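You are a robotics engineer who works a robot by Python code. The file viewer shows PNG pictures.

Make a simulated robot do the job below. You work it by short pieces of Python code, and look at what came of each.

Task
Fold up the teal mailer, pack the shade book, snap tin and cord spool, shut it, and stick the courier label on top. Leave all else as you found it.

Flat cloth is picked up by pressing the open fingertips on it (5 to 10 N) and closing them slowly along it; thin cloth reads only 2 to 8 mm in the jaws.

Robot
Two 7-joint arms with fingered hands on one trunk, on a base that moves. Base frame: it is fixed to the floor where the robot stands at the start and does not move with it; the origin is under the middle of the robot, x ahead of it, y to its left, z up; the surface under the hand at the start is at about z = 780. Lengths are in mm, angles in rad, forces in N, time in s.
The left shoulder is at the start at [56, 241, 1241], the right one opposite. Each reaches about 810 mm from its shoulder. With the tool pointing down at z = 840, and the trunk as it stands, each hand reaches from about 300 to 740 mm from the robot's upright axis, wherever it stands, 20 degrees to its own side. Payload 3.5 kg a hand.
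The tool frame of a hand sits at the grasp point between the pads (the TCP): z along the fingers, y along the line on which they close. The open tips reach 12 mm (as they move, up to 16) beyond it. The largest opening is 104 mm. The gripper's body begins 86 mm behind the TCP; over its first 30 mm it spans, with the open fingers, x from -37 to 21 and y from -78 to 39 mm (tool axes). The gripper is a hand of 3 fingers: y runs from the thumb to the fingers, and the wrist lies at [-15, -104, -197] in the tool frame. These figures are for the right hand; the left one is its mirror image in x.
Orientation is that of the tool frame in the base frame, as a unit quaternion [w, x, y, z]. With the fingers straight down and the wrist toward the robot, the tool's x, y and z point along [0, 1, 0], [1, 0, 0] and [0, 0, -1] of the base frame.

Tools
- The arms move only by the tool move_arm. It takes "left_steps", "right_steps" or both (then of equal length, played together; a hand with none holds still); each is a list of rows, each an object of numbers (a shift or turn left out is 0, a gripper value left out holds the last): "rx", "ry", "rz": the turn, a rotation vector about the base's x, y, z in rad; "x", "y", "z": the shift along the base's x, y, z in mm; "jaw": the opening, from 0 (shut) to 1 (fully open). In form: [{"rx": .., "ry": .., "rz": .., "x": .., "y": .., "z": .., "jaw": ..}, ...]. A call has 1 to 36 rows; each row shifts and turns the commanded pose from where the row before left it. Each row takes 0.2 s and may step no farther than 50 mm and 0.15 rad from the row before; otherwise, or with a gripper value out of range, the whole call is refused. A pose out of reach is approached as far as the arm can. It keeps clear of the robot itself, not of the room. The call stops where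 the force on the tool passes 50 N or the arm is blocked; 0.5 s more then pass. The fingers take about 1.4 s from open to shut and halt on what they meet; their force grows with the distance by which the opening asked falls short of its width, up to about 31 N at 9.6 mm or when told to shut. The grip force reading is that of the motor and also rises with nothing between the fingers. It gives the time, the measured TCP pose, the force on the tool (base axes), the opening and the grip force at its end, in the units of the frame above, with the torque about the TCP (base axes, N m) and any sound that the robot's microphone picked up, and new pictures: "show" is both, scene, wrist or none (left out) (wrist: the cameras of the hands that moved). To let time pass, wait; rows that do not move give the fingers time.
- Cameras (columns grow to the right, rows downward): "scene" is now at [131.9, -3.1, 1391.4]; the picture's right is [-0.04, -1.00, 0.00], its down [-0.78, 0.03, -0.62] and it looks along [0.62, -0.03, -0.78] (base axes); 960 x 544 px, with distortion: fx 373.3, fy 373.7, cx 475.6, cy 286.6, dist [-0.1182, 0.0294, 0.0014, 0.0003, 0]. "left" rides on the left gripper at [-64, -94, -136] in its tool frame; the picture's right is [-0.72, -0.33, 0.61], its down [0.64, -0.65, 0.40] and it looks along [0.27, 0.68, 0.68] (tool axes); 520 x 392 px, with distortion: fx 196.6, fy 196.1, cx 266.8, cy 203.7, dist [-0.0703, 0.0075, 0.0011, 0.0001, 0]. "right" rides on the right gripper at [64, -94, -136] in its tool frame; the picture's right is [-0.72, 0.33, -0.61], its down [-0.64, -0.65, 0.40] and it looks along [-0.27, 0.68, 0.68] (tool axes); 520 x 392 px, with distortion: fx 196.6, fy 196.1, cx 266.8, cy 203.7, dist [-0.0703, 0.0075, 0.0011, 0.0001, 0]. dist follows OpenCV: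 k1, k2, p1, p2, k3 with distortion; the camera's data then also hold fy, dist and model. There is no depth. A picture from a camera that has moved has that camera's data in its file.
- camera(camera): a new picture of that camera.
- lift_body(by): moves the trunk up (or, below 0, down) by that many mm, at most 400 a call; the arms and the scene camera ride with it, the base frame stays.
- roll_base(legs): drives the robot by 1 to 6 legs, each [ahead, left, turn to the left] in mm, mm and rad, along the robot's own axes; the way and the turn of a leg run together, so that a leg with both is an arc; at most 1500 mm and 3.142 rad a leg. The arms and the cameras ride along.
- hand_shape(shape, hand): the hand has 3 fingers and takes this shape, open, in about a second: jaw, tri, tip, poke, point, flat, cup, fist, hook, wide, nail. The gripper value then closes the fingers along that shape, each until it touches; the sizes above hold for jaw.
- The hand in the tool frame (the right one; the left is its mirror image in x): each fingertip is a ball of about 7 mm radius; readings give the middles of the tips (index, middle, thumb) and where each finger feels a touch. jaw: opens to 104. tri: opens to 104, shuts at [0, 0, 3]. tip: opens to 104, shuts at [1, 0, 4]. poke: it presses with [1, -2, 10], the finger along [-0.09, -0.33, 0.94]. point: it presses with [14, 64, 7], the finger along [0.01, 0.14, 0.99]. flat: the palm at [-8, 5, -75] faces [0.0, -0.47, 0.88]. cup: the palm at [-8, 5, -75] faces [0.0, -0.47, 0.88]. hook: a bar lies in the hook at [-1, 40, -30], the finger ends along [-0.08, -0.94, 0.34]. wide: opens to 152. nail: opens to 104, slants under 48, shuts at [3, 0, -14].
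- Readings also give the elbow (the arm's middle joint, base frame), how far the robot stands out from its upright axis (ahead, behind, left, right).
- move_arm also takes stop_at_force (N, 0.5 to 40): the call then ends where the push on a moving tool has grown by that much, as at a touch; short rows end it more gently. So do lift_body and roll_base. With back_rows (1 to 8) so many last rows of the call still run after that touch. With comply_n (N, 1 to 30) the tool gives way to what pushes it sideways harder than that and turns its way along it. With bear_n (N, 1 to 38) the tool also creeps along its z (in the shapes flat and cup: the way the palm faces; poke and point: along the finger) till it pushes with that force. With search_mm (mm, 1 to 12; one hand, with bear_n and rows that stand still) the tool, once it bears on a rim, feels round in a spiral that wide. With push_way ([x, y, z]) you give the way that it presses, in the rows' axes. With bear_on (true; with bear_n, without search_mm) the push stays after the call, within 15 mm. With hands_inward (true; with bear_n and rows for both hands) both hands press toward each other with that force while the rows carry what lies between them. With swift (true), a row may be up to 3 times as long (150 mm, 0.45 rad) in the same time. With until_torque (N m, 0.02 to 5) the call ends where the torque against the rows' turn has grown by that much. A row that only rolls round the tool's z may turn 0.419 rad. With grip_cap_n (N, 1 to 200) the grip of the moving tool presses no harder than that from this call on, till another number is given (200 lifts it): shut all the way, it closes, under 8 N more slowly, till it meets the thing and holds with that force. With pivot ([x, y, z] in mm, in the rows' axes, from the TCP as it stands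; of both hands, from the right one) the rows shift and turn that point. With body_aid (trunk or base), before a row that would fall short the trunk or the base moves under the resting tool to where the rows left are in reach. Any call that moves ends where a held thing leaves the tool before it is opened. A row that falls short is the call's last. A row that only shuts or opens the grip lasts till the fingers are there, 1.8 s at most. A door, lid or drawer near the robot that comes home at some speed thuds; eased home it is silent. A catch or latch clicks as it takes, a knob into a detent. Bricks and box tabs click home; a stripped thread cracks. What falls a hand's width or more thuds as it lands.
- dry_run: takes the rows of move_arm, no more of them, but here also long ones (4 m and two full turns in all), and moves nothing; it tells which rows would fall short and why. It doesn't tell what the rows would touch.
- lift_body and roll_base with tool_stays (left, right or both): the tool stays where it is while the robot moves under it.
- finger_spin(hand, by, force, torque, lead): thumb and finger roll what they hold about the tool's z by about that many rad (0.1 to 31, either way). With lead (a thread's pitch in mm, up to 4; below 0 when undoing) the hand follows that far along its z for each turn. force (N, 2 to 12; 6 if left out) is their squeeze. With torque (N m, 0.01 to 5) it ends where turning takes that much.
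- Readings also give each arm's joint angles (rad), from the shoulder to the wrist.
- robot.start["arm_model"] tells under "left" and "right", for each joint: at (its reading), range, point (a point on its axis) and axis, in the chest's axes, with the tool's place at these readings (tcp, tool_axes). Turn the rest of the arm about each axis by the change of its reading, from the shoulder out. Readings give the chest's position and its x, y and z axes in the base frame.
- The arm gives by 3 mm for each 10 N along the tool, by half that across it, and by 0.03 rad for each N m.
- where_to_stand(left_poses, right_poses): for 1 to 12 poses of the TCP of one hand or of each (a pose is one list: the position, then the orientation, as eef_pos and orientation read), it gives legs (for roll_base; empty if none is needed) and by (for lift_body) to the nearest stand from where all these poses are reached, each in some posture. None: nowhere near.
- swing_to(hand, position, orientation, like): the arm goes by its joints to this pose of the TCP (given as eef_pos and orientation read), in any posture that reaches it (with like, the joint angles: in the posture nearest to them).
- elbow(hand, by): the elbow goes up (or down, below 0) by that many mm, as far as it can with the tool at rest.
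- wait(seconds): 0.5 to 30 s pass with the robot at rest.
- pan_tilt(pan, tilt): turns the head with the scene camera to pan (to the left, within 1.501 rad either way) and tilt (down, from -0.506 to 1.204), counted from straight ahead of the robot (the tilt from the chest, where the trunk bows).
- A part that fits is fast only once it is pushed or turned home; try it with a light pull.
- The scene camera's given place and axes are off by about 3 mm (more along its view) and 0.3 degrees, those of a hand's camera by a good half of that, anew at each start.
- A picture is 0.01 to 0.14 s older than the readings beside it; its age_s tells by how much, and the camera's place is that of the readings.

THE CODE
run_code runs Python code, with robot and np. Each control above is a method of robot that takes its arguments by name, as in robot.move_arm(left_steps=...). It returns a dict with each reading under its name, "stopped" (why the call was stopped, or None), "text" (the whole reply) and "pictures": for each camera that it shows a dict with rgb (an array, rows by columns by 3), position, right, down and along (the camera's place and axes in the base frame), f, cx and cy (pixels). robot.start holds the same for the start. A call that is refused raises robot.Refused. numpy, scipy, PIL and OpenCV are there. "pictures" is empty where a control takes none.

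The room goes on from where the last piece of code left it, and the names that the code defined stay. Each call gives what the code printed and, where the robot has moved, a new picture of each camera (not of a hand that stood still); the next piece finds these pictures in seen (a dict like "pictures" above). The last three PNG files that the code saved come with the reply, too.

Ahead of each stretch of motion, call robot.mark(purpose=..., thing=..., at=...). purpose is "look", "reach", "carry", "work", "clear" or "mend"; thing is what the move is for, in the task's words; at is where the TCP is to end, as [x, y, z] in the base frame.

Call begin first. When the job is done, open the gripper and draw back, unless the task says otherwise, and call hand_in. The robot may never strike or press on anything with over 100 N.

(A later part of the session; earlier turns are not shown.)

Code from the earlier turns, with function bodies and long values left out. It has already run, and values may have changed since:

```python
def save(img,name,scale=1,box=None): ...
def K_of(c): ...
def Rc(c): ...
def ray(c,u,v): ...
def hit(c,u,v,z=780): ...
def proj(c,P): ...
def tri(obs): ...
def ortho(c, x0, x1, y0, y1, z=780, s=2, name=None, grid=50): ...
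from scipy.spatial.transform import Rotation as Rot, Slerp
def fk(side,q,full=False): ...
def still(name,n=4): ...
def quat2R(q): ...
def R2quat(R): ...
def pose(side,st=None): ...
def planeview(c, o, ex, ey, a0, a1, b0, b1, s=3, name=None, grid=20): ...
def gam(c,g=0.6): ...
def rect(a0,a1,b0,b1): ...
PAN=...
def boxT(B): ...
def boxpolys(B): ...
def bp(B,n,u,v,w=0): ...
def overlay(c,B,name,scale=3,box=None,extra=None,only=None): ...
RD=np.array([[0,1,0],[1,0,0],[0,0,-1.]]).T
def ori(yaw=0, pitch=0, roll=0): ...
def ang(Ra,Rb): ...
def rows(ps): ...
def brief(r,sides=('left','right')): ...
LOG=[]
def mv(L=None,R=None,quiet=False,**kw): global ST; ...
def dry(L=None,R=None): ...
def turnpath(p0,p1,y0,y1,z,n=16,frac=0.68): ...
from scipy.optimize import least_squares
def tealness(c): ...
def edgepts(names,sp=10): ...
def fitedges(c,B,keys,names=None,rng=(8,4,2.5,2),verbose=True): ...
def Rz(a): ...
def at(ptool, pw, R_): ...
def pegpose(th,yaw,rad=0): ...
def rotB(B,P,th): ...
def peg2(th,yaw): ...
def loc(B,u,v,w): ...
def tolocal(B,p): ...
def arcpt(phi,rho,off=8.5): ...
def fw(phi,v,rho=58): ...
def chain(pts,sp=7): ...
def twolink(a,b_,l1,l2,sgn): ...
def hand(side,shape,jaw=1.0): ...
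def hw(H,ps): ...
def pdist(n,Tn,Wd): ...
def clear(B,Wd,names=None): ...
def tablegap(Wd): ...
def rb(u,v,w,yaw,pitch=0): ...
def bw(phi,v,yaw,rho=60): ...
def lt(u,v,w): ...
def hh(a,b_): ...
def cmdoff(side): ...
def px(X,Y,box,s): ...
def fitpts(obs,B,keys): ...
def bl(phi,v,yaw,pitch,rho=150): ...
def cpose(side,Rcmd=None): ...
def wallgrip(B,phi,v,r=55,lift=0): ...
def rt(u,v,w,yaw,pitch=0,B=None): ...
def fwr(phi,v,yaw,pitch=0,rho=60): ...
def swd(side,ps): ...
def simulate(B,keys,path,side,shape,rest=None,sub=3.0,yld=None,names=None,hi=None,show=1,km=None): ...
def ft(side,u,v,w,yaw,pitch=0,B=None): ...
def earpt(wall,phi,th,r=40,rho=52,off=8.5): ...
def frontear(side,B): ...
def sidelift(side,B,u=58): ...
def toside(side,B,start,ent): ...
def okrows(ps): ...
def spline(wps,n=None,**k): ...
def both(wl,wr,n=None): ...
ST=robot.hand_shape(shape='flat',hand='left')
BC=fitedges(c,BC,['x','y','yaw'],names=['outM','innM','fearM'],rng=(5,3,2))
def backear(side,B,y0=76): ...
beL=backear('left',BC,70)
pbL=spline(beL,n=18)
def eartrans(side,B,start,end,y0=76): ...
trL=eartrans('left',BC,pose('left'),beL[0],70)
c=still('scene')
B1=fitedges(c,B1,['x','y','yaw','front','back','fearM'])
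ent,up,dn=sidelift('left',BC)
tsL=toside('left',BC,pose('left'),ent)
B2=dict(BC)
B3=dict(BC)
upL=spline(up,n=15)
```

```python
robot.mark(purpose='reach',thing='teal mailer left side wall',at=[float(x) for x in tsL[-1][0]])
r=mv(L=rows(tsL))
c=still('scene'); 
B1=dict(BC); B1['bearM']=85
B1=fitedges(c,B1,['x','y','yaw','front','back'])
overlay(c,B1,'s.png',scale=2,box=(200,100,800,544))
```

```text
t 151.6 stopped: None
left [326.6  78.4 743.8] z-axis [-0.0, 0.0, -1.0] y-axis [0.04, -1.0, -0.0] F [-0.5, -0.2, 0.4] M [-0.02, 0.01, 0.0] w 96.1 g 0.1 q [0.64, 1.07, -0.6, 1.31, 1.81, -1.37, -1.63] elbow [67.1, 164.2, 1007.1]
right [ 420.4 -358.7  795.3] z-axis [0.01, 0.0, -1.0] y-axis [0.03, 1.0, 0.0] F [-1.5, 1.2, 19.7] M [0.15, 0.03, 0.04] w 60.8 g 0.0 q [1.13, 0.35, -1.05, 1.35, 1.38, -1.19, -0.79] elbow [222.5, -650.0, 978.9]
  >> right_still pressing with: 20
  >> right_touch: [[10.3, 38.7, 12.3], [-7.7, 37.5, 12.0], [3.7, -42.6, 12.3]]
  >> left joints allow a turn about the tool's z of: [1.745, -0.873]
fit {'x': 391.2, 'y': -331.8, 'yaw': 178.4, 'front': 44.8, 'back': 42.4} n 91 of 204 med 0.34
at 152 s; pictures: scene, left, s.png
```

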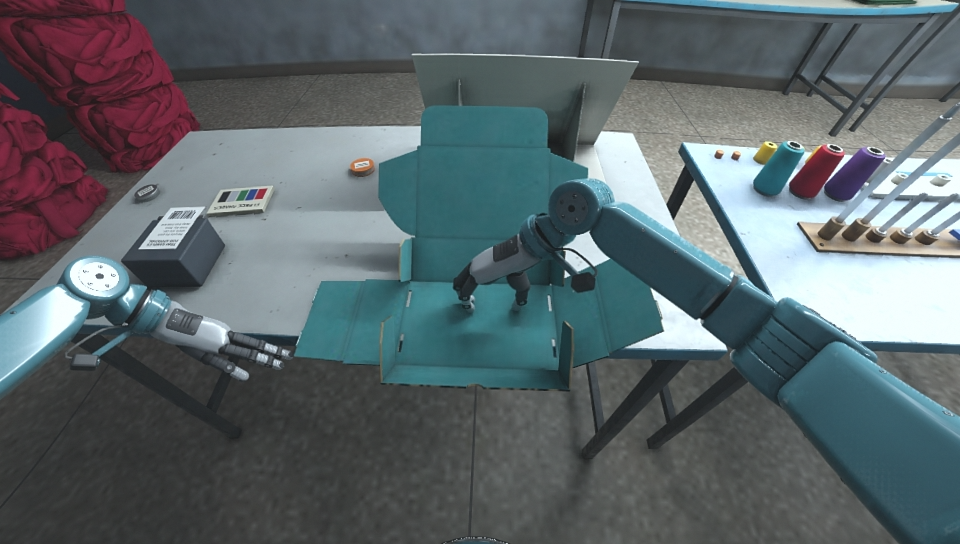

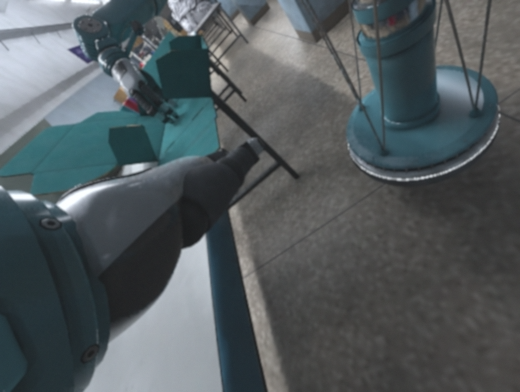

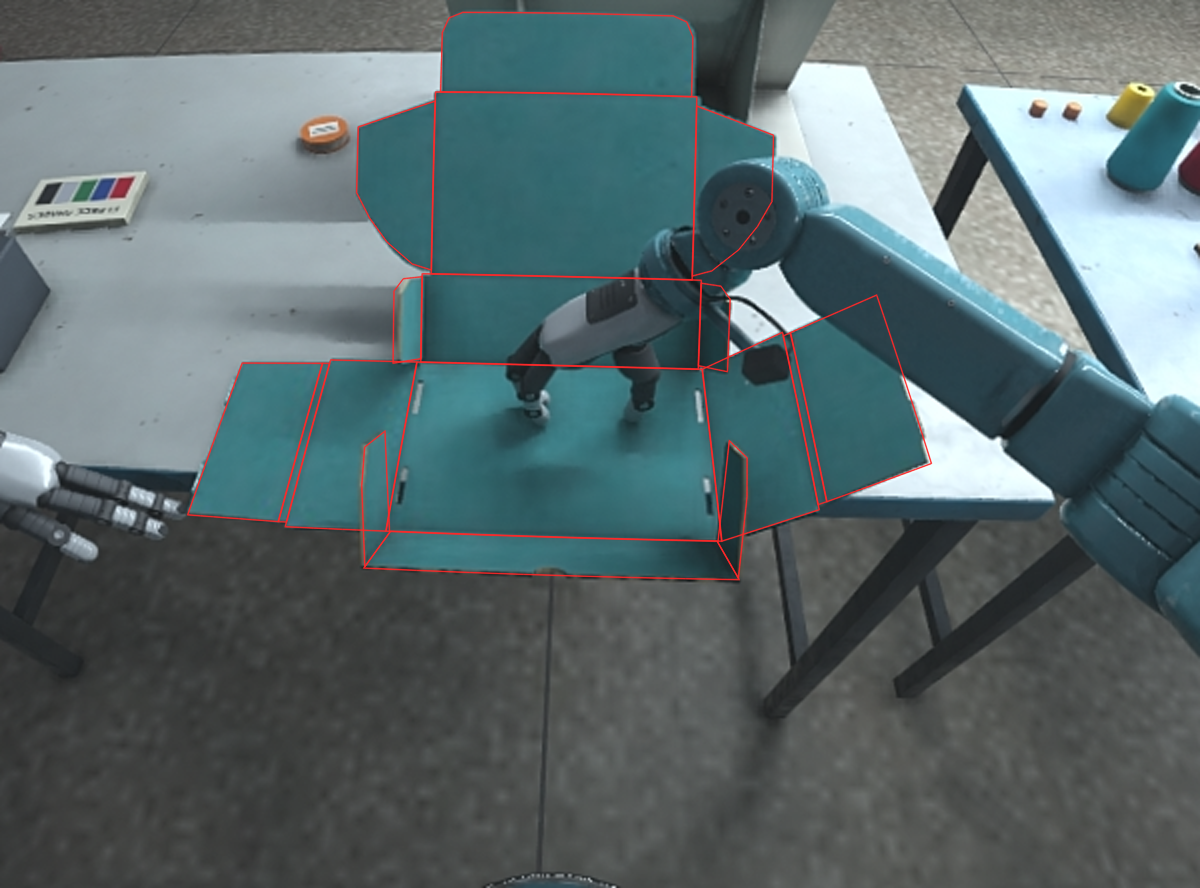

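```python
BC.update(x=391.0,y=-331.8,yaw=178.3,front=44.8,back=42.5,bearM=85,fearM=87)
robot.mark(purpose='work',thing='teal mailer left side wall',at=[float(x) for x in upL[-1][0]])
r=mv(L=rows([pose('left')]+upL[1:]))
c=still('scene'); B1=dict(BC); B1['outM']=96
overlay(c,B1,'s.png',scale=2,box=(200,100,800,544))
```

```text
t 155.0 stopped: None
left [ 342.9 -105.4  903.5] z-axis [-0.0, -0.0, -1.0] y-axis [0.03, -1.0, -0.0] F [0.8, 1.1, 0.8] M [-0.03, 0.01, 0.0] w 96.1 g 0.1 q [0.99, 0.94, -0.68, 1.86, 1.7, -1.46, -0.82] elbow [129.0, 143.8, 1023.0]
right [ 420.4 -358.6  795.3] z-axis [0.01, 0.0, -1.0] y-axis [0.03, 1.0, 0.0] F [-0.8, -0.5, 20.6] M [0.16, 0.02, 0.03] w 60.8 g 0.5 q [1.13, 0.35, -1.05, 1.35, 1.38, -1.19, -0.79] elbow [222.5, -650.0, 978.9]
  >> left_touch: [-, [7.3, 113.6, -18.5], -]
  >> right_still pressing with: 20
  >> right_touch: [[9.4, 39.0, 12.7], [-8.2, 36.8, 12.3], [3.7, -42.6, 11.7]]
  >> left joints allow a turn about the tool's z of: [2.618, -3.142]
at 155 s; pictures: scene, left, s.png
```

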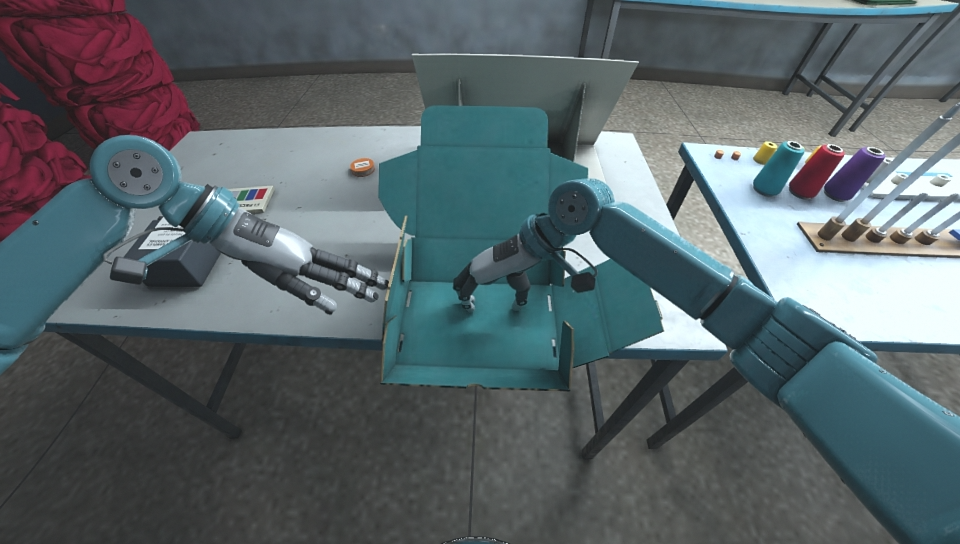

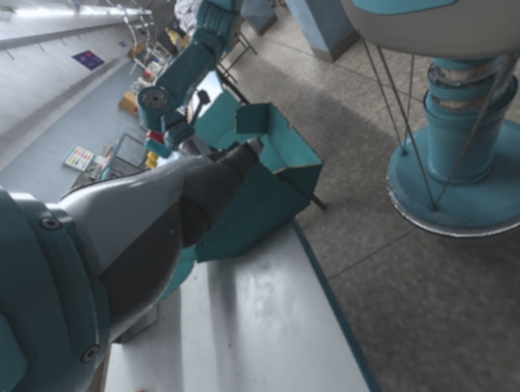

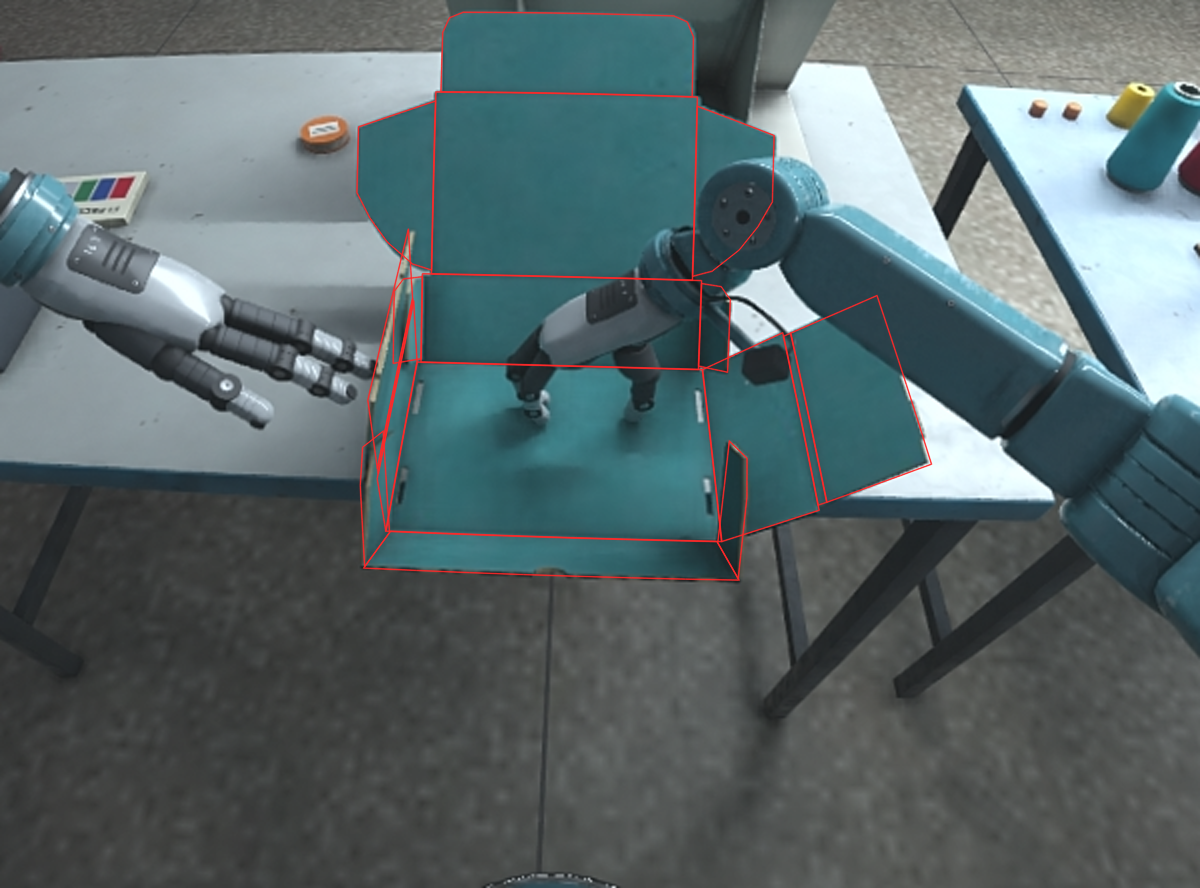

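```python
for i,t in enumerate(LOG):
    d={l.split(':')[0]:l.split(':',1)[1] for l in t.split('\n') if ':' in l}
    s=''
    for sd in ('left','right'):
        if float(d.get(sd+'_finger_force',0))>2 or (sd+'_touch' in d):
            s+=f" | {sd} {d.get(sd+'_shape')} w{d.get(sd+'_width')} g{d.get(sd+'_finger_force')} tips{d.get(sd+'_fingertips')} touch{d.get(sd+'_touch')}"
    print(i,d.get('clock'),s)
print(LOG[-1])
```

```text
5.6, 4.3], [-10.6, 45.5, 3.3], [1.0, -47.3, 3.4]] touch [-, [-6.3, 47.0, 11.6], [3.4, -53.0, 10.4]]
13  47.1  | right  jaw w 79.5 g 0.1 tips [[6.4, 45.6, 4.3], [-11.7, 46.2, 2.4], [0.1, -46.2, 4.2]] touch [-, [-8.2, 46.6, 10.8], [3.8, -52.4, 10.8]]
14  52.2  | left  flat w 0.2 g 0.0 tips [[-11.7, 94.2, -20.9], [12.5, 107.7, -22.8], [-40.3, 57.3, -47.3]] touch [-, [7.0, 116.1, -21.9], -] | right  jaw w 77.4 g 0.7 tips [[5.7, 44.8, 4.4], [-11.1, 45.5, 3.2], [-0.9, -43.6, 2.8]] touch [[10.0, 49.3, 12.7], [-8.0, 45.4, 11.5], [2.8, -49.9, 11.4]]
15  54.1  | right  jaw w 77.4 g 0.1 tips [[5.7, 44.8, 4.4], [-11.1, 45.5, 3.2], [-0.9, -43.6, 2.8]] touch [[10.1, 48.6, 12.1], [-9.4, 45.8, 11.5], [2.8, -50.0, 10.6]]
16  57.8  | left  flat w 0.2 g 0.0 tips [[-10.4, 93.7, -21.9], [11.4, 106.4, -20.1], [-40.3, 57.3, -47.3]] touch [-, -, [-28.1, 17.6, -59.7]]
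17  59.3  | left  flat w 0.2 g 0.0 tips [[-11.2, 94.8, -22.9], [10.0, 108.6, -20.7], [-40.5, 55.4, -47.5]] touch [-, [9.5, 108.4, -15.1], [-23.3, 14.1, -68.0]]
18  61.7  | left  flat w 0.2 g 0.1 tips [[-11.6, 95.8, -25.7], [10.2, 107.5, -22.0], [-40.9, 57.1, -47.3]] touch [-, [10.0, 108.3, -18.3], [-23.0, 13.6, -67.0]]
19  65.3  | left  flat w 0.2 g 0.1 tips [[-12.7, 96.2, -25.4], [10.8, 106.3, -18.8], [-40.9, 57.1, -47.3]] touch [-, [10.8, 106.6, -15.7], -] | right  flat w 0.0 g 0.0 tips [[12.0, 96.7, -24.6], [-9.2, 105.6, -19.7], [40.7, 55.6, -47.8]] touch [[12.3, 69.8, -59.6], [-8.8, 76.4, -57.5], -]
20  68.0  | left  flat w 0.2 g 0.1 tips [[-12.7, 96.2, -25.4], [10.8, 106.3, -18.8], [-40.9, 57.1, -47.3]] touch [-, [9.9, 107.6, -14.9], -] | right  flat w 0.0 g 0.1 tips [[12.0, 96.7, -24.6], [-10.9, 107.5, -23.0], [39.0, 57.2, -47.0]] touch [-, [-9.9, 103.1, -41.9], -]
21  69.9  | left  flat w 0.2 g 0.1 tips [[-12.7, 96.2, -25.4], [11.3, 107.7, -21.3], [-40.9, 57.1, -47.3]] touch [-, [11.2, 108.6, -17.5], -] | right  flat w 96.1 g 0.2 tips [[11.5, 96.3, -24.8], [-9.8, 105.4, -18.9], [39.0, 57.2, -47.0]] touch [-, [-7.4, 112.1, -20.4], -]
22  71.9  | left  flat w 95.7 g 0.2 tips [[-11.8, 96.5, -25.5], [10.3, 108.9, -22.5], [-39.0, 57.5, -46.6]] touch [-, [9.3, 109.2, -18.9], [-20.9, 12.5, -69.0]] | right  flat w 96.1 g 0.0 tips [[11.5, 96.3, -24.8], [-11.5, 108.2, -22.8], [39.0, 57.2, -47.0]] touch [-, [-9.5, 114.3, -22.4], -]
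23  75.9  | left  flat w 95.7 g 0.1 tips [[-11.9, 96.1, -25.2], [10.6, 106.8, -20.0], [-41.4, 55.1, -47.7]] touch [-, [11.4, 106.3, -16.4], [-21.7, 11.3, -69.0]] | right  flat w 96.1 g 0.0 tips [[11.5, 96.3, -24.8], [-11.5, 108.9, -25.4], [39.0, 57.2, -47.0]] touch [-, [-14.9, 116.8, -23.2], -]
24  78.0  | left  flat w 95.7 g 0.0 tips [[-11.9, 96.1, -25.2], [11.8, 106.8, -19.2], [-41.4, 55.1, -47.7]] touch [-, [11.3, 105.2, -14.9], [-24.2, 11.0, -62.5]] | right  flat w 96.1 g 0.0 tips [[11.5, 96.3, -24.8], [-11.3, 105.1, -19.6], [39.0, 57.2, -47.0]] touch [-, [-11.0, 108.8, -15.0], -]
25  80.7  | left  flat w 95.7 g 0.0 tips [[-11.9, 96.1, -25.2], [11.0, 105.5, -19.9], [-39.7, 56.6, -46.4]] touch [-, [11.6, 106.9, -15.7], [-24.2, 10.4, -62.7]]
26  83.7 
27  90.6  | left  jaw w 0.0 g 31.0 tips [[-4.8, 21.9, 8.2], [11.0, 6.2, 4.6], [-2.7, -2.0, 0.0]] touch [-, [8.4, 0.8, 3.8], [-1.3, 2.9, 0.4]]
28  92.8  | left  jaw w 0.0 g 30.7 tips [[-3.9, 19.7, 2.7], [12.7, 3.7, 5.0], [-3.8, 2.9, 1.4]] touch [[-7.6, 17.1, 2.1], [9.0, 0.9, 4.8], [-1.4, 7.4, 2.0]]
29  95.2  | left  jaw w 0.0 g 31.2 tips [[-3.8, 20.1, 3.5], [11.8, 3.2, 5.3], [-4.0, 4.0, 1.9]] touch [[-7.1, 17.9, 3.5], [9.0, 1.2, 5.1], [-0.8, 7.6, 1.5]]
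30  100.4 
31  103.6 
32  105.1  | left  jaw w 61.1 g 0.2 tips [[-6.2, 37.1, 4.0], [10.9, 37.8, 3.5], [0.5, -38.5, 2.6]] touch [[-10.5, 39.9, 11.9], [9.2, 36.3, 11.5], [-3.8, -44.3, 10.9]]
33  107.5  | left  jaw w 63.9 g 6.9 tips [[-5.6, 42.4, 3.6], [11.3, 37.9, 2.9], [0.3, -40.2, 3.1]] touch [[-9.4, 45.6, 11.0], [7.5, 36.0, 11.2], [-3.9, -43.6, 11.6]]
34  111.2  | left  jaw w 61.5 g 0.2 tips [[-5.6, 40.7, 4.1], [11.3, 37.9, 2.9], [-0.1, -37.9, 2.7]] touch [[-8.5, 45.5, 11.7], [7.4, 36.3, 10.0], [-4.5, -41.1, 11.2]] | right  flat w 96.1 g 0.1 tips [[11.1, 95.8, -24.4], [-10.7, 106.1, -19.7], [39.0, 57.2, -47.0]] touch [[15.5, 104.7, -23.0], -, -]
35  114.5  | left  jaw w 61.8 g 0.4 tips [[-5.6, 40.7, 4.1], [11.3, 37.9, 2.9], [-0.1, -37.9, 2.7]] touch [[-8.8, 45.2, 11.2], [8.2, 37.2, 11.2], [-4.5, -42.5, 11.5]]
36  118.5  | left  jaw w 61.6 g 0.2 tips [[-5.6, 40.7, 4.1], [11.3, 37.9, 2.9], [-0.1, -37.9, 2.7]] touch [[-8.8, 43.9, 10.3], [8.2, 36.1, 10.6], [-4.1, -42.1, 10.8]] | right  flat w 0.0 g 0.0 tips [[10.7, 93.6, -22.3], [-10.7, 106.1, -19.7], [39.0, 57.2, -47.0]] touch [-, [-14.9, 114.0, -19.4], -]
37  121.4  | left  jaw w 61.6 g 0.9 tips [[-5.6, 40.7, 4.1], [11.3, 37.9, 2.9], [-0.1, -37.9, 2.7]] touch [[-8.5, 43.8, 10.5], [8.3, 36.2, 10.6], [-4.3, -43.2, 10.6]]
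38  125.3  | left  jaw w 61.6 g 0.5 tips [[-5.6, 40.7, 4.1], [11.3, 37.9, 2.9], [-0.1, -37.9, 2.7]] touch [[-8.8, 44.4, 10.6], [9.3, 36.4, 11.7], [-4.1, -43.1, 10.8]] | right  flat w 0.0 g 0.0 tips [[11.2, 94.9, -22.0], [-10.3, 106.9, -20.8], [39.0, 57.2, -47.0]] touch [-, [-7.2, 115.6, -20.2], -]
39  127.3  | left  jaw w 61.6 g 0.5 tips [[-5.6, 40.7, 4.1], [11.3, 37.9, 2.9], [-0.1, -37.9, 2.7]] touch [[-9.1, 45.0, 11.7], [7.9, 35.3, 10.6], [-4.3, -43.2, 10.6]]
40  131.3 
41  133.8 
42  135.3  | right  jaw w 62.0 g 0.0 tips [[6.4, 36.9, 3.8], [-10.8, 37.1, 3.5], [-0.4, -40.2, 3.6]] touch [[9.8, 38.7, 11.9], [-8.9, 36.9, 12.2], [5.0, -44.5, 10.2]]
43  140.5  | left  flat w 0.2 g 0.2 tips [[-11.4, 96.7, -25.3], [11.5, 102.6, -16.0], [-41.0, 56.2, -47.8]] touch [[-16.2, 104.8, -24.8], -, -] | right  jaw w 60.6 g 0.1 tips [[6.0, 38.5, 3.6], [-10.6, 37.9, 3.5], [-1.6, -38.7, 2.5]] touch [[8.5, 40.9, 11.2], [-7.7, 37.8, 11.7], [2.8, -43.0, 10.3]]
44  143.6  | right  jaw w 61.1 g 0.7 tips [[6.2, 37.2, 4.4], [-10.6, 37.9, 3.5], [0.1, -37.4, 2.8]] touch [[9.7, 38.9, 12.1], [-8.9, 36.0, 11.6], [3.3, -43.3, 12.0]]
45  148.3  | left  flat w 96.1 g 0.1 tips [[-12.2, 95.7, -25.5], [11.2, 108.1, -21.9], [-41.0, 56.2, -47.8]] touch [-, [15.0, 116.1, -20.7], -] | right  jaw w 60.8 g 0.9 tips [[6.2, 37.2, 4.4], [-10.4, 36.8, 3.7], [0.1, -37.4, 2.8]] touch [[9.7, 38.9, 11.8], [-8.6, 37.8, 12.2], [4.0, -42.8, 12.2]]
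46  151.6  | right  jaw w 60.8 g 0.0 tips [[6.2, 37.2, 4.4], [-10.4, 36.8, 3.7], [0.1, -37.4, 2.8]] touch [[10.3, 38.7, 12.3], [-7.7, 37.5, 12.0], [3.7, -42.6, 12.3]]
47  155.0  | left  flat w 96.1 g 0.1 tips [[-12.2, 95.7, -25.5], [11.0, 105.1, -19.9], [-41.0, 56.2, -47.8]] touch [-, [7.3, 113.6, -18.5], -] | right  jaw w 60.8 g 0.5 tips [[6.2, 37.2, 4.4], [-10.4, 36.8, 3.7], [0.1, -37.4, 2.8]] touch [[9.4, 39.0, 12.7], [-8.2, 36.8, 12.3], [3.7, -42.6, 11.7]]
clock: 155.0
left_eef_pos: [342.9, -105.4, 903.5]
left_orientation: [0.0, 1.0, 0.015, -0.001]
left_ft_force: [0.8, 1.1, 0.8]
left_moment: [-0.03, 0.01, 0.0]
left_width: 96.1
left_finger_force: 0.1
left_shape: flat
left_fingertips: [[-12.2, 95.7, -25.5], [11.0, 105.1, -19.9], [-41.0, 56.2, -47.8]]
left_touch: [-, [7.3, 113.6, -18.5], -]
left_joint angles: [0.993, 0.941, -0.684, 1.864, 1.7, -1.459, -0.819]
left_elbow: [129.0, 143.8, 1023.0]
right_eef_pos: [420.4, -358.6, 795.3]
right_orientation: [0.004, 0.017, 1.0, 0.001]
right_ft_force: [-0.8, -0.5, 20.6]
right_still pressing with: 20
right_moment: [0.16, 0.02, 0.03]
right_width: 60.8
right_finger_force: 0.5
right_shape: jaw
right_fingertips: [[6.2, 37.2, 4.4], [-10.4, 36.8, 3.7], [0.1, -37.4, 2.8]]
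right_touch: [[9.4, 39.0, 12.7], [-8.2, 36.8, 12.3], [3.7, -42.6, 11.7]]
right_joint angles: [1.127, 0.347, -1.049, 1.347, 1.379, -1.19, -0.791]
right_elbow: [222.5, -650.0, 978.9]
left joints allow a turn about the tool's z of: [2.618, -3.142]
trunk travel left (down, up): [-237.0, 517.0]
robot x, y, heading: [-110.4, -332.9, 0.005]
stands out: [590.0, 240.0, 551.0, 397.0]
chest position: [-44.6, -330.4, 1143.6]
chest axes: [[0.9833, 0.0029, -0.1821], [-0.003, 1.0, -0.0001], [0.1821, 0.0007, 0.9833]]
head pan, tilt: [0.002, 0.901]
at 155 s; pictures: none, as the robot has not moved
```

```python
A=lambda phi,rho,uu,yaw=88,w=0: ft('left',uu,125.5+arcpt(phi,rho)[0],arcpt(phi,rho)[1]+w,yaw,0,BC)
def frontpre(B,v,r,phi=None,pitch=None):
    phi=phi or B['front']; p,R_=wallgrip(B,phi,v,r)
    return (p,ori(B['yaw']-180,90-phi if pitch is None else pitch))
for v in (-20,-45):
    pre=frontpre(BC,v,110,pitch=38); g=frontpre(BC,v,45,pitch=42)
    print(v,np.round(pre[0]),np.round(g[0]),swd('left',pre),swd('left',g))
    rel=spline([pose('left'),A(76,142,42),A(56,142,56),A(44,144,80,84),A(42,146,112,76)],n=7)
    go=spline([rel[-1],(pre[0]*0.5+rel[-1][0]*0.5+[-25,0,10],ori(-40,15)),pre],n=12)
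    dry(L=rows(rel)+rows(go)+rows(spline([pre,g],n=4))+rows([wallgrip(BC,f,v,45) for f in np.linspace(48,87,7)]))
```

```text
-20 [ 232. -307.  860.] [ 278. -308.  814.] 278 331
DRY: left hand would fall short: row 11, 12, 13, 14, 15, 16, 17, 18, 19 (row 11: joint 4 at its end (1 is at the shoulder); short by 14.0 mm and 0.052 rad; another posture of the arm reaches the last pose; with body_aid the robot looks for a place from which the rows are in reach)
left fingertips at the last pose, as now bent (base frame): [[399.0, -324.0, 856.0], [410.0, -301.0, 852.0], [359.0, -352.0, 876.0]]
-45 [ 232. -282.  860.] [ 278. -283.  814.] 261 317
DRY: left hand would fall short: row 11, 12, 13, 14, 15, 16, 17, 18, 19 (row 11: joint 4 at its end (1 is at the shoulder); short by 9.0 mm and 0.035 rad; another posture of the arm reaches the last pose; with body_aid the robot looks for a place from which the rows are in reach)
left fingertips at the last pose, as now bent (base frame): [[400.0, -299.0, 856.0], [411.0, -276.0, 852.0], [359.0, -327.0, 876.0]]
at 155 s; pictures: scene
```

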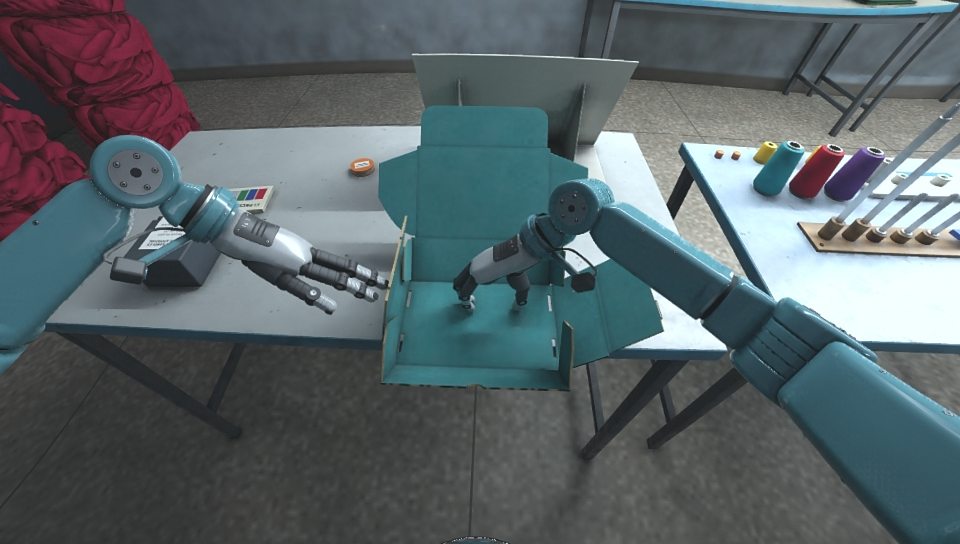

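```python
from scipy.special import comb
def ypr(R_):
    a=Rot.from_matrix(R_@RD.T).as_euler('ZXY',degrees=True); return np.array([a[0],-a[2],a[1]])
print(ypr(ori(30,20,10)))
def shoulder(side):
    C=np.array(ST['chest axes']).T; return np.array(ST['chest position'])+C@np.array([20,240.5 if side=='left' else -240.5,0])
def wristp(side,ps): return ps[0]+ps[1]@np.array([15 if side=='left' else -15,-104.4,-197.2])
def tabled(Wd):
    ex=357.8+0.037*(Wd[:,1]+200); dx=np.clip(ex-Wd[:,0],0,None); dy=np.clip(-728-Wd[:,1],0,None); dz=np.maximum(np.clip(Wd[:,2]-781,0,None),np.clip(750-Wd[:,2],0,None))
    return np.sqrt(dx**2+dy**2+dz**2)-Wd[:,3]
def boxd(Wd,lo,hi): 
    d=np.maximum(np.maximum(np.array(lo)-Wd[:,:3],Wd[:,:3]-np.array(hi)),0); return np.linalg.norm(d,axis=1)-Wd[:,3]
OBST=[((775,-625,781),(960,-205,1050)),((465,185,781),(570,295,862))]
def alld(side,Wd,o,other=None,skip=()):
    d=[pdist(n,o[n],Wd).min() for n in PAN if n not in skip] if o else []
    d+=[tabled(Wd).min()]+[boxd(Wd,*b_).min() for b_ in OBST]
    if other is not None: d.append((np.linalg.norm(Wd[:,None,:3]-other[None,:,:3],axis=2)-Wd[:,3][:,None]-other[:,3][None]).min()-15)
    return np.array(d)
def plan(side,shape,start,goal,B,init=None,K=2,margin=14,jaw=(1,1),other=None,n=None,M=22,lo=262,hi=555,skip=(),jp=(0,1),verbose=True):
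    a=np.r_[start[0],ypr(start[1])]; b_=np.r_[goal[0],ypr(goal[1])]
    o=boxT(B) if B else None; sh=shoulder(side); sc=np.array([1,1,1,2.5,2.5,4])
    if init is None: X0=np.array([a+(b_-a)*(k+1)/(K+1) for k in range(K)])
    else: X0=np.array([np.r_[p[0],ypr(p[1])] for p in init]); K=len(X0)
    bern=lambda t: np.array([comb(K+1,i)*t**i*(1-t)**(K+1-i) for i in range(K+2)]).T
    ts=np.linspace(0,1,M+1); Bm=bern(ts)
    jf=lambda t: jaw[0]+(jaw[1]-jaw[0])*np.clip((t-jp[0])/(jp[1]-jp[0]),0,1)
    Hs=[hand(side,shape,jf(t)) for t in ts]
    P=lambda q:(q[:3],ori(*q[3:]))
    d0=alld(side,hw(Hs[0],P(a)),o,other,skip); d1=alld(side,hw(Hs[-1],P(b_)),o,other,skip)
    def res(x):
        C=np.vstack([a,x.reshape(K,6),b_]); Q=Bm@C; r_=[(np.diff(C,axis=0)*sc).ravel()*0.05]
        for i in range(1,M):
            ps=P(Q[i]); d=alld(side,hw(Hs[i],ps),o,other,skip)
            m=np.minimum(margin,np.minimum(np.minimum(d0,margin)+ts[i]*80,np.minimum(d1,margin)+(1-ts[i])*80))
            s_=np.linalg.norm(wristp(side,ps)-sh)
            r_+=[np.clip(d-m,None,0)*3,[min(s_-lo,0)*2,max(s_-hi,0)*2]]
        return np.concatenate(r_)
    s=least_squares(res,X0.ravel(),max_nfev=25,x_scale=np.tile(1/sc,K),diff_step=1e-4)
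    C=np.vstack([a,s.x.reshape(K,6),b_]); tt=np.linspace(0,1,201); Q=bern(tt)@C
    Rs=[ori(*q[3:]) for q in Q]
    L_=np.r_[0,np.cumsum([max(np.linalg.norm(Q[i+1,:3]-Q[i,:3])/42,ang(Rs[i],Rs[i+1])/0.13,1e-4) for i in range(200)])]
    N=max(n or 0,int(np.ceil(L_[-1]*1.12))+1,3)
    while True:
        e=np.linspace(0,1,N+1); e=0.7*e+0.3*(0.5-0.5*np.cos(np.pi*e)); t_=np.interp(e*L_[-1],L_,tt); Q=bern(t_)@C
        ps=[(q[:3],ori(*q[3:]),float(jf(t)) if shape!='flat' else None) for q,t in zip(Q,t_)]
        if okrows(ps): break
        N+=1
    if verbose:
        nm=([k for k in PAN if k not in skip] if B else [])+['table']+['obst']*len(OBST)+['hand']; out=[]
        for p in ps:
            d=alld(side,hw(hand(side,shape,p[2] if p[2] is not None else 1),p),o,other,skip); out.append(f"{nm[d.argmin()]}:{d.min():.0f}/{swd(side,p)}")
        print(len(ps)-1,'rows',' '.join(out))
    return ps
BC['outM']=42
rel=spline([pose('left'),A(78,142,42),A(60,142,54),A(46,144,76,86),A(43,146,104,84)],n=7)
print(np.round(rel[-1][0]),clear(BC,hw(hand('left','jaw',1),rel[-1]),['innM','outM','fearM']),clear(BC,hw(hand('left','flat'),rel[-1]),['innM','outM','fearM']))
pre=frontpre(BC,-35,92,pitch=40)
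import time; t0=time.time()
go=plan('left','jaw',rel[-1],pre,BC,jaw=(1,0.27),jp=(0,0.8),init=[(np.array([250,-120,850.]),ori(-55,20)),(np.array([215,-250,860.]),ori(-15,40))])
print(time.time()-t0)
g=frontpre(BC,-35,45,pitch=43)
dry(L=rows(rel)+rows(go)+rows(spline([pre,g],n=3))+rows([wallgrip(BC,f,-35,45) for f in np.linspace(47,87,7)]))
for p in go: print(np.round(p[0]),np.round(ypr(p[1])))
```

```text
[30. 20. 10.]
[272.  13. 856.] {'innM': 37.8, 'outM': 97.0, 'fearM': 146.1} {'innM': 19.8, 'outM': 63.3, 'fearM': 105.5}
17 rows innM:38/377 innM:33/371 innM:30/364 innM:29/355 innM:30/344 innM:33/332 innM:38/319 innM:40/306 innM:45/293 front:43/281 front:29/272 front:19/265 front:15/262 front:14/262 front:14/266 front:14/271 front:14/277 front:15/284
21.24362802505493
DRY: left hand would fall short: row 14, 15, 16, 17, 18, 19, 20, 21, 22, 30, 31, 32, 33 (row 14: joint 3, 5 at its end (1 is at the shoulder); short by 10.0 mm and 0.07 rad; another posture of the arm reaches the last pose; with body_aid the robot looks for a place from which the rows are in reach)
left fingertips at the last pose, as now bent (base frame): [[400.0, -309.0, 857.0], [411.0, -286.0, 852.0], [360.0, -337.0, 877.0]]
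[272.  13. 856.] [-84.  -0.   0.]
[268.   2. 852.] [-81.   4.   0.]
[264. -10. 848.] [-78.   8.   0.]
[260. -24. 845.] [-75.  12.   1.]
[255. -39. 841.] [-71.  17.   1.]
[250. -56. 838.] [-66.  22.   1.]
[245. -73. 836.] [-62.  27.   1.]
[240. -92. 834.] [-57.  32.   1.]
[ 236. -112.  833.] [-51.  36.   2.]
[ 232. -133.  832.] [-46.  41.   2.]
[ 229. -155.  833.] [-39.  45.   2.]
[ 227. -178.  834.] [-33.  48.   2.]
[ 227. -201.  837.] [-26.  50.   2.]
[ 228. -224.  839.] [-20.  50.   1.]
[ 231. -246.  842.] [-14.  48.   1.]
[ 236. -264.  844.] [-9. 46.  1.]
[ 240. -280.  846.] [-5. 43.  0.]
[ 245. -292.  847.] [-2. 40.  0.]
at 155 s; pictures: scene
```

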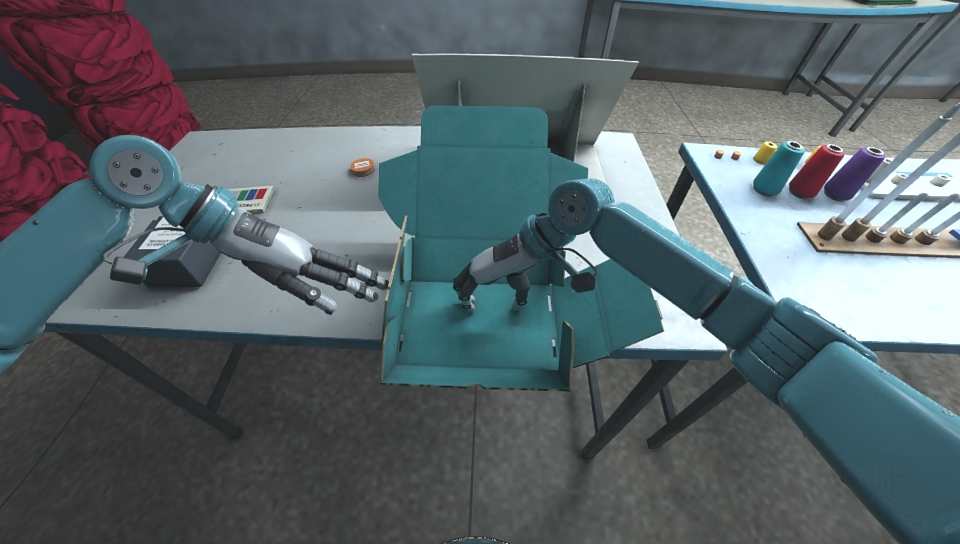

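```python
import json
AM=robot.start['arm_model']; print(json.dumps(AM,default=lambda o:o.tolist())[:3000])
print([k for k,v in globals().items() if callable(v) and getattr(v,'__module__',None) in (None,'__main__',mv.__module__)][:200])
```

```text
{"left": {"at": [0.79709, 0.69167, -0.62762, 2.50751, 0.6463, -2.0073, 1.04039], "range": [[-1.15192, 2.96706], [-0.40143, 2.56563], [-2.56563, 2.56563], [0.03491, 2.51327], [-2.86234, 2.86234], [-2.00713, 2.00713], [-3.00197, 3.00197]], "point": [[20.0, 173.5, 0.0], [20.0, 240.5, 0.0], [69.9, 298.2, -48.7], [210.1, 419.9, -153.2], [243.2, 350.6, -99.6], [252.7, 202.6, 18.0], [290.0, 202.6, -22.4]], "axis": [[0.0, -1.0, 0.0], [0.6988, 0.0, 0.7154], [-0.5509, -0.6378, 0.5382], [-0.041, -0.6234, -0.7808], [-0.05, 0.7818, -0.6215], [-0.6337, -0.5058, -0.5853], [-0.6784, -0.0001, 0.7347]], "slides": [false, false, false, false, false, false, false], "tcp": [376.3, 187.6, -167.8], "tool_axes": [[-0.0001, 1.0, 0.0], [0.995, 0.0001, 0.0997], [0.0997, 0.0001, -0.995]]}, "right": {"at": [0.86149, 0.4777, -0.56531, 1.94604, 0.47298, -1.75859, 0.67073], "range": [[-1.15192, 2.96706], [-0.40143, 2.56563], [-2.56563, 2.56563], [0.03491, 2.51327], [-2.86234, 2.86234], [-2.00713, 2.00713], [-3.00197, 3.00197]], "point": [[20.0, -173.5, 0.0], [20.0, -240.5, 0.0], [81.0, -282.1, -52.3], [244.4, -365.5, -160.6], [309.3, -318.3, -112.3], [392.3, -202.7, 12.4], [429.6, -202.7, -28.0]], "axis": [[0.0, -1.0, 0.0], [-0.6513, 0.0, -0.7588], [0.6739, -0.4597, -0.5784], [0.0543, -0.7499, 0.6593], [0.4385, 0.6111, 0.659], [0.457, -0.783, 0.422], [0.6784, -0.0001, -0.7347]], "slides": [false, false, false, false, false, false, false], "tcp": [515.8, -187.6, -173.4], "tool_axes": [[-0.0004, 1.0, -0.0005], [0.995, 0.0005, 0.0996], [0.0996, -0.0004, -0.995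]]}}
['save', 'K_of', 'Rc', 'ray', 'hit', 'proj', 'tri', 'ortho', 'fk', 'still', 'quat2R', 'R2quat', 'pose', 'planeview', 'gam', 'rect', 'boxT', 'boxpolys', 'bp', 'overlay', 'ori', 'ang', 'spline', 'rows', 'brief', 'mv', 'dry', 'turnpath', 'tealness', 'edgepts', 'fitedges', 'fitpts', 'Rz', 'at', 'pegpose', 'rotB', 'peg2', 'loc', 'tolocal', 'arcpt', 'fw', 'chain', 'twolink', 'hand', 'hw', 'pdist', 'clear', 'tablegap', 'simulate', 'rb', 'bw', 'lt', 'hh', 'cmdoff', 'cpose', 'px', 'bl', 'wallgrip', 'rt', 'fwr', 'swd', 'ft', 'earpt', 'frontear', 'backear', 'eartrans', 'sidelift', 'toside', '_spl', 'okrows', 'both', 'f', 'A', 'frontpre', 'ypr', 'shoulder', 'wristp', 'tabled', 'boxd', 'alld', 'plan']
at 155 s; pictures: none, as the robot has not moved
```

```python
def fkJ(side,q,chest=None):
    m=AM[side]; Cp,C=chest or (np.array(ST['chest position']),np.array(ST['chest axes']).T)
    R_=np.eye(3); t=np.zeros(3); ps=[];ax=[]
    for i in range(7):
        p=np.array(m['point'][i]); a=np.array(m['axis'][i]); a=a/np.linalg.norm(a)
        ps.append(R_@p+t); ax.append(R_@a)
        Ri=Rot.from_rotvec(a*(q[i]-m['at'][i])).as_matrix(); t=t+R_@(p-Ri@p); R_=R_@Ri
    tcp=R_@np.array(m['tcp'])+t; Rt=R_@np.array(m['tool_axes']).T
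    ps=np.array(ps)@C.T+Cp; ax=np.array(ax)@C.T; tcp=C@tcp+Cp
    return tcp,C@Rt,np.vstack([np.cross(ax,tcp-ps).T,ax.T*200]),ps
def ik(side,ps,q0,chest=None,it=30,cen=0.05):
    q=np.array(q0,float); rg=np.array(AM[side]['range']); mid=rg.mean(1); hf=(rg[:,1]-rg[:,0])/2
    for k in range(it):
        p,R_,J,_=fkJ(side,q,chest); e=np.r_[ps[0]-p,Rot.from_matrix(ps[1]@R_.T).as_rotvec()*200]
        Jp=J.T@np.linalg.inv(J@J.T+25*np.eye(6)); z=-((q-mid)/hf)**7*cen*(k<8)
        dq=Jp@e+(np.eye(7)-np.linalg.pinv(J)@J)@z; dq*=min(1,0.3/max(np.abs(dq).max(),1e-9))
        q=np.clip(q+dq,rg[:,0]+.02,rg[:,1]-.02)
        if np.linalg.norm(e)<0.3 and k>=8: break
    return q,float(np.linalg.norm(e))
def follow(side,path,q0=None,chest=None,every=3):
    q=np.array(q0 if q0 is not None else ST[side+'_joint angles'])
    for i,p in enumerate(path):
        q,e=ik(side,p,q,chest)
        if every and (i%every==0 or i==len(path)-1 or e>3): print(i,np.round(q,2).tolist(),'err',round(e),'elbow',np.round(fkJ(side,q,chest)[3][3]))
    return q
print(fkJ('left',ST['left_joint angles'])[0],pose('left')[0])
follow('left',rel+go+spline([pre,g],n=3)+[wallgrip(BC,f,-35,45) for f in np.linspace(47,87,7)])
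def drys(side,path,tag=''):
    r_=rows(path)
    if len(r_)>36: r_=rows(path[::2]+([path[-1]] if len(path)%2==0 else []))
    print(tag,robot.dry_run(**{side+'_steps':r_})['text'].split('\n')[0][:260])
for pit in (15,25,35):
  for v in (-35,-70):
    pre=frontpre(BC,v,90,pitch=pit); g=frontpre(BC,v,50,phi=90-pit-5,pitch=pit)
    path=spline([rel[-1],(np.array([275,-110,900.]),ori(-62,8)),(np.array([265,-215,905.]),ori(-32,10)),pre],n=13)
    print(pit,v,[swd('left',p) for p in path])
    drys('left',rel+path[1:]+spline([pre,g,wallgrip(BC,87,v,45)],n=8)[1:])
```

```text
[ 342.4 -105.5  905.2] [ 342.9 -105.4  903.5]
0 [1.0, 0.94, -0.69, 1.86, 1.7, -1.45, -0.82] err 0 elbow [ 128.  144. 1024.]
3 [0.91, 1.1, -0.65, 1.8, 1.81, -1.43, -1.03] err 0 elbow [  91.  172. 1042.]
6 [0.63, 1.37, -0.6, 1.88, 1.95, -1.21, -1.2] err 0 elbow [  28.  203. 1082.]
9 [0.5, 1.49, -0.6, 1.96, 2.08, -1.02, -1.25] err 0 elbow [   8.  210. 1110.]
12 [0.36, 1.63, -0.73, 2.08, 2.51, -0.58, -1.57] err 0 elbow [  -5.  212. 1142.]
14 [1.12, 1.63, -1.65, 2.18, 2.84, -0.36, -2.07] err 32 elbow [ -20.  213. 1132.]
15 [2.16, 1.75, -2.55, 2.26, 2.84, -0.27, -2.11] err 81 elbow [ -52.  210. 1103.]
16 [2.26, 1.93, -2.55, 2.36, 2.84, -0.19, -2.17] err 142 elbow [ -94.  198. 1076.]
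17 [2.29, 2.11, -2.55, 2.46, 2.84, -0.12, -2.28] err 182 elbow [-136.  177. 1047.]
18 [2.29, 2.31, -2.55, 2.49, 2.74, -0.06, -2.3] err 218 elbow [-178.  143. 1021.]
19 [2.26, 2.51, -2.55, 2.49, 2.59, -0.01, -2.3] err 260 elbow [-220.  101. 1007.]
20 [2.25, 2.55, -2.55, 2.49, 2.43, 0.12, -2.25] err 318 elbow [-226.   92. 1004.]
21 [2.16, 2.55, -2.55, 2.49, 2.1, 0.35, -2.03] err 393 elbow [-237.   92. 1022.]
22 [1.99, 2.55, -2.55, 2.49, 1.97, 0.65, -2.04] err 482 elbow [-254.   92. 1060.]
23 [1.84, 2.55, -2.55, 2.49, 1.98, 0.91, -2.23] err 572 elbow [-264.   92. 1096.]
24 [1.82, 2.55, -2.55, 2.49, 1.92, 1.45, -2.74] err 733 elbow [-265.   92. 1101.]
25 [2.76, 2.55, -2.55, 2.49, -2.84, 1.12, -2.64] err 405 elbow [-134.   92.  924.]
26 [2.67, 2.55, -2.55, 2.49, -2.84, 1.01, -2.33] err 424 elbow [-153.   92.  934.]
27 [2.72, 2.55, -2.55, 2.49, -2.84, 0.99, -2.38] err 425 elbow [-144.   92.  929.]
28 [2.79, 2.55, -2.55, 2.49, -2.84, 0.96, -2.49] err 431 elbow [-128.   92.  921.]
29 [2.83, 2.55, -2.55, 2.49, -2.84, 0.94, -2.54] err 436 elbow [-120.   93.  917.]
30 [2.83, 2.55, -2.55, 2.49, -2.84, 0.94, -2.53] err 436 elbow [-120.   93.  917.]
31 [2.79, 2.55, -2.55, 2.49, -2.84, 1.05, -2.3] err 436 elbow [-129.   92.  921.]
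32 [2.74, 2.55, -2.55, 2.49, -2.84, 1.17, -2.1] err 447 elbow [-138.   92.  926.]
33 [2.71, 2.55, -2.55, 2.49, -2.84, 1.29, -1.92] err 466 elbow [-146.   92.  930.]
34 [2.63, 1.71, -2.55, 2.49, -2.84, 1.62, -1.04] err 525 elbow [ -24.  211. 1106.]
36 [1.89, 0.2, -2.16, 2.21, -2.45, 1.41, -0.92] err 0 elbow [ 274.  -51. 1166.]
15 -35 [377, 361, 330, 301, 274, 248, 226, 208, 197, 193, 199, 216, 241, 255]
 left hand would fall short: row 13, 14, 15, 16, 17, 18, 19, 20 (row 13: joint 4 at its end (1 is at the shoulder); short by 12.0 mm and 0.052 rad; another posture of the arm reaches the last pose; with body_aid the robot looks for a place from which the rows a
15 -70 [377, 361, 330, 301, 274, 248, 225, 208, 197, 191, 193, 205, 222, 232]
 left hand would fall short: row 13, 14, 15, 16, 17, 18, 19, 20 (row 13: joint 4 at its end (1 is at the shoulder); short by 14.0 mm and 0.07 rad; another posture of the arm reaches the last pose; with body_aid the robot looks for a place from which the rows ar
25 -35 [377, 361, 328, 298, 271, 244, 222, 205, 194, 189, 196, 215, 243, 260]
 left hand would fall short: row 13, 14, 15, 16, 17, 18, 19, 20 (row 13: joint 4 at its end (1 is at the shoulder); short by 18.0 mm and 0.087 rad; another posture of the arm reaches the last pose; with body_aid the robot looks for a place from which the rows a
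25 -70 [377, 361, 328, 298, 271, 244, 221, 205, 194, 186, 189, 203, 225, 237]
 left hand would fall short: row 13, 14, 15, 16, 17, 18, 19, 20 (row 13: joint 4 at its end (1 is at the shoulder); short by 19.0 mm and 0.087 rad; another posture of the arm reaches the last pose; with body_aid the robot looks for a place from which the rows a
35 -35 [377, 360, 325, 294, 265, 237, 215, 200, 189, 186, 198, 222, 256, 275]
 left hand would fall short: row 13, 14, 15, 16, 17, 18, 19, 20 (row 13: joint 4 at its end (1 is at the shoulder); short by 27.0 mm and 0.122 rad; another posture of the arm reaches the last pose; with body_aid the robot looks for a place from which the rows a
35 -70 [377, 360, 325, 294, 265, 237, 215, 200, 187, 182, 189, 209, 237, 253]
 left hand would fall short: row 13, 14, 15, 16, 17, 18, 19, 20 (row 13: joint 4 at its end (1 is at the shoulder); short by 28.0 mm and 0.122 rad; another posture of the arm reaches the last pose; with body_aid the robot looks for a place from which the rows a
at 155 s; pictures: scene
```

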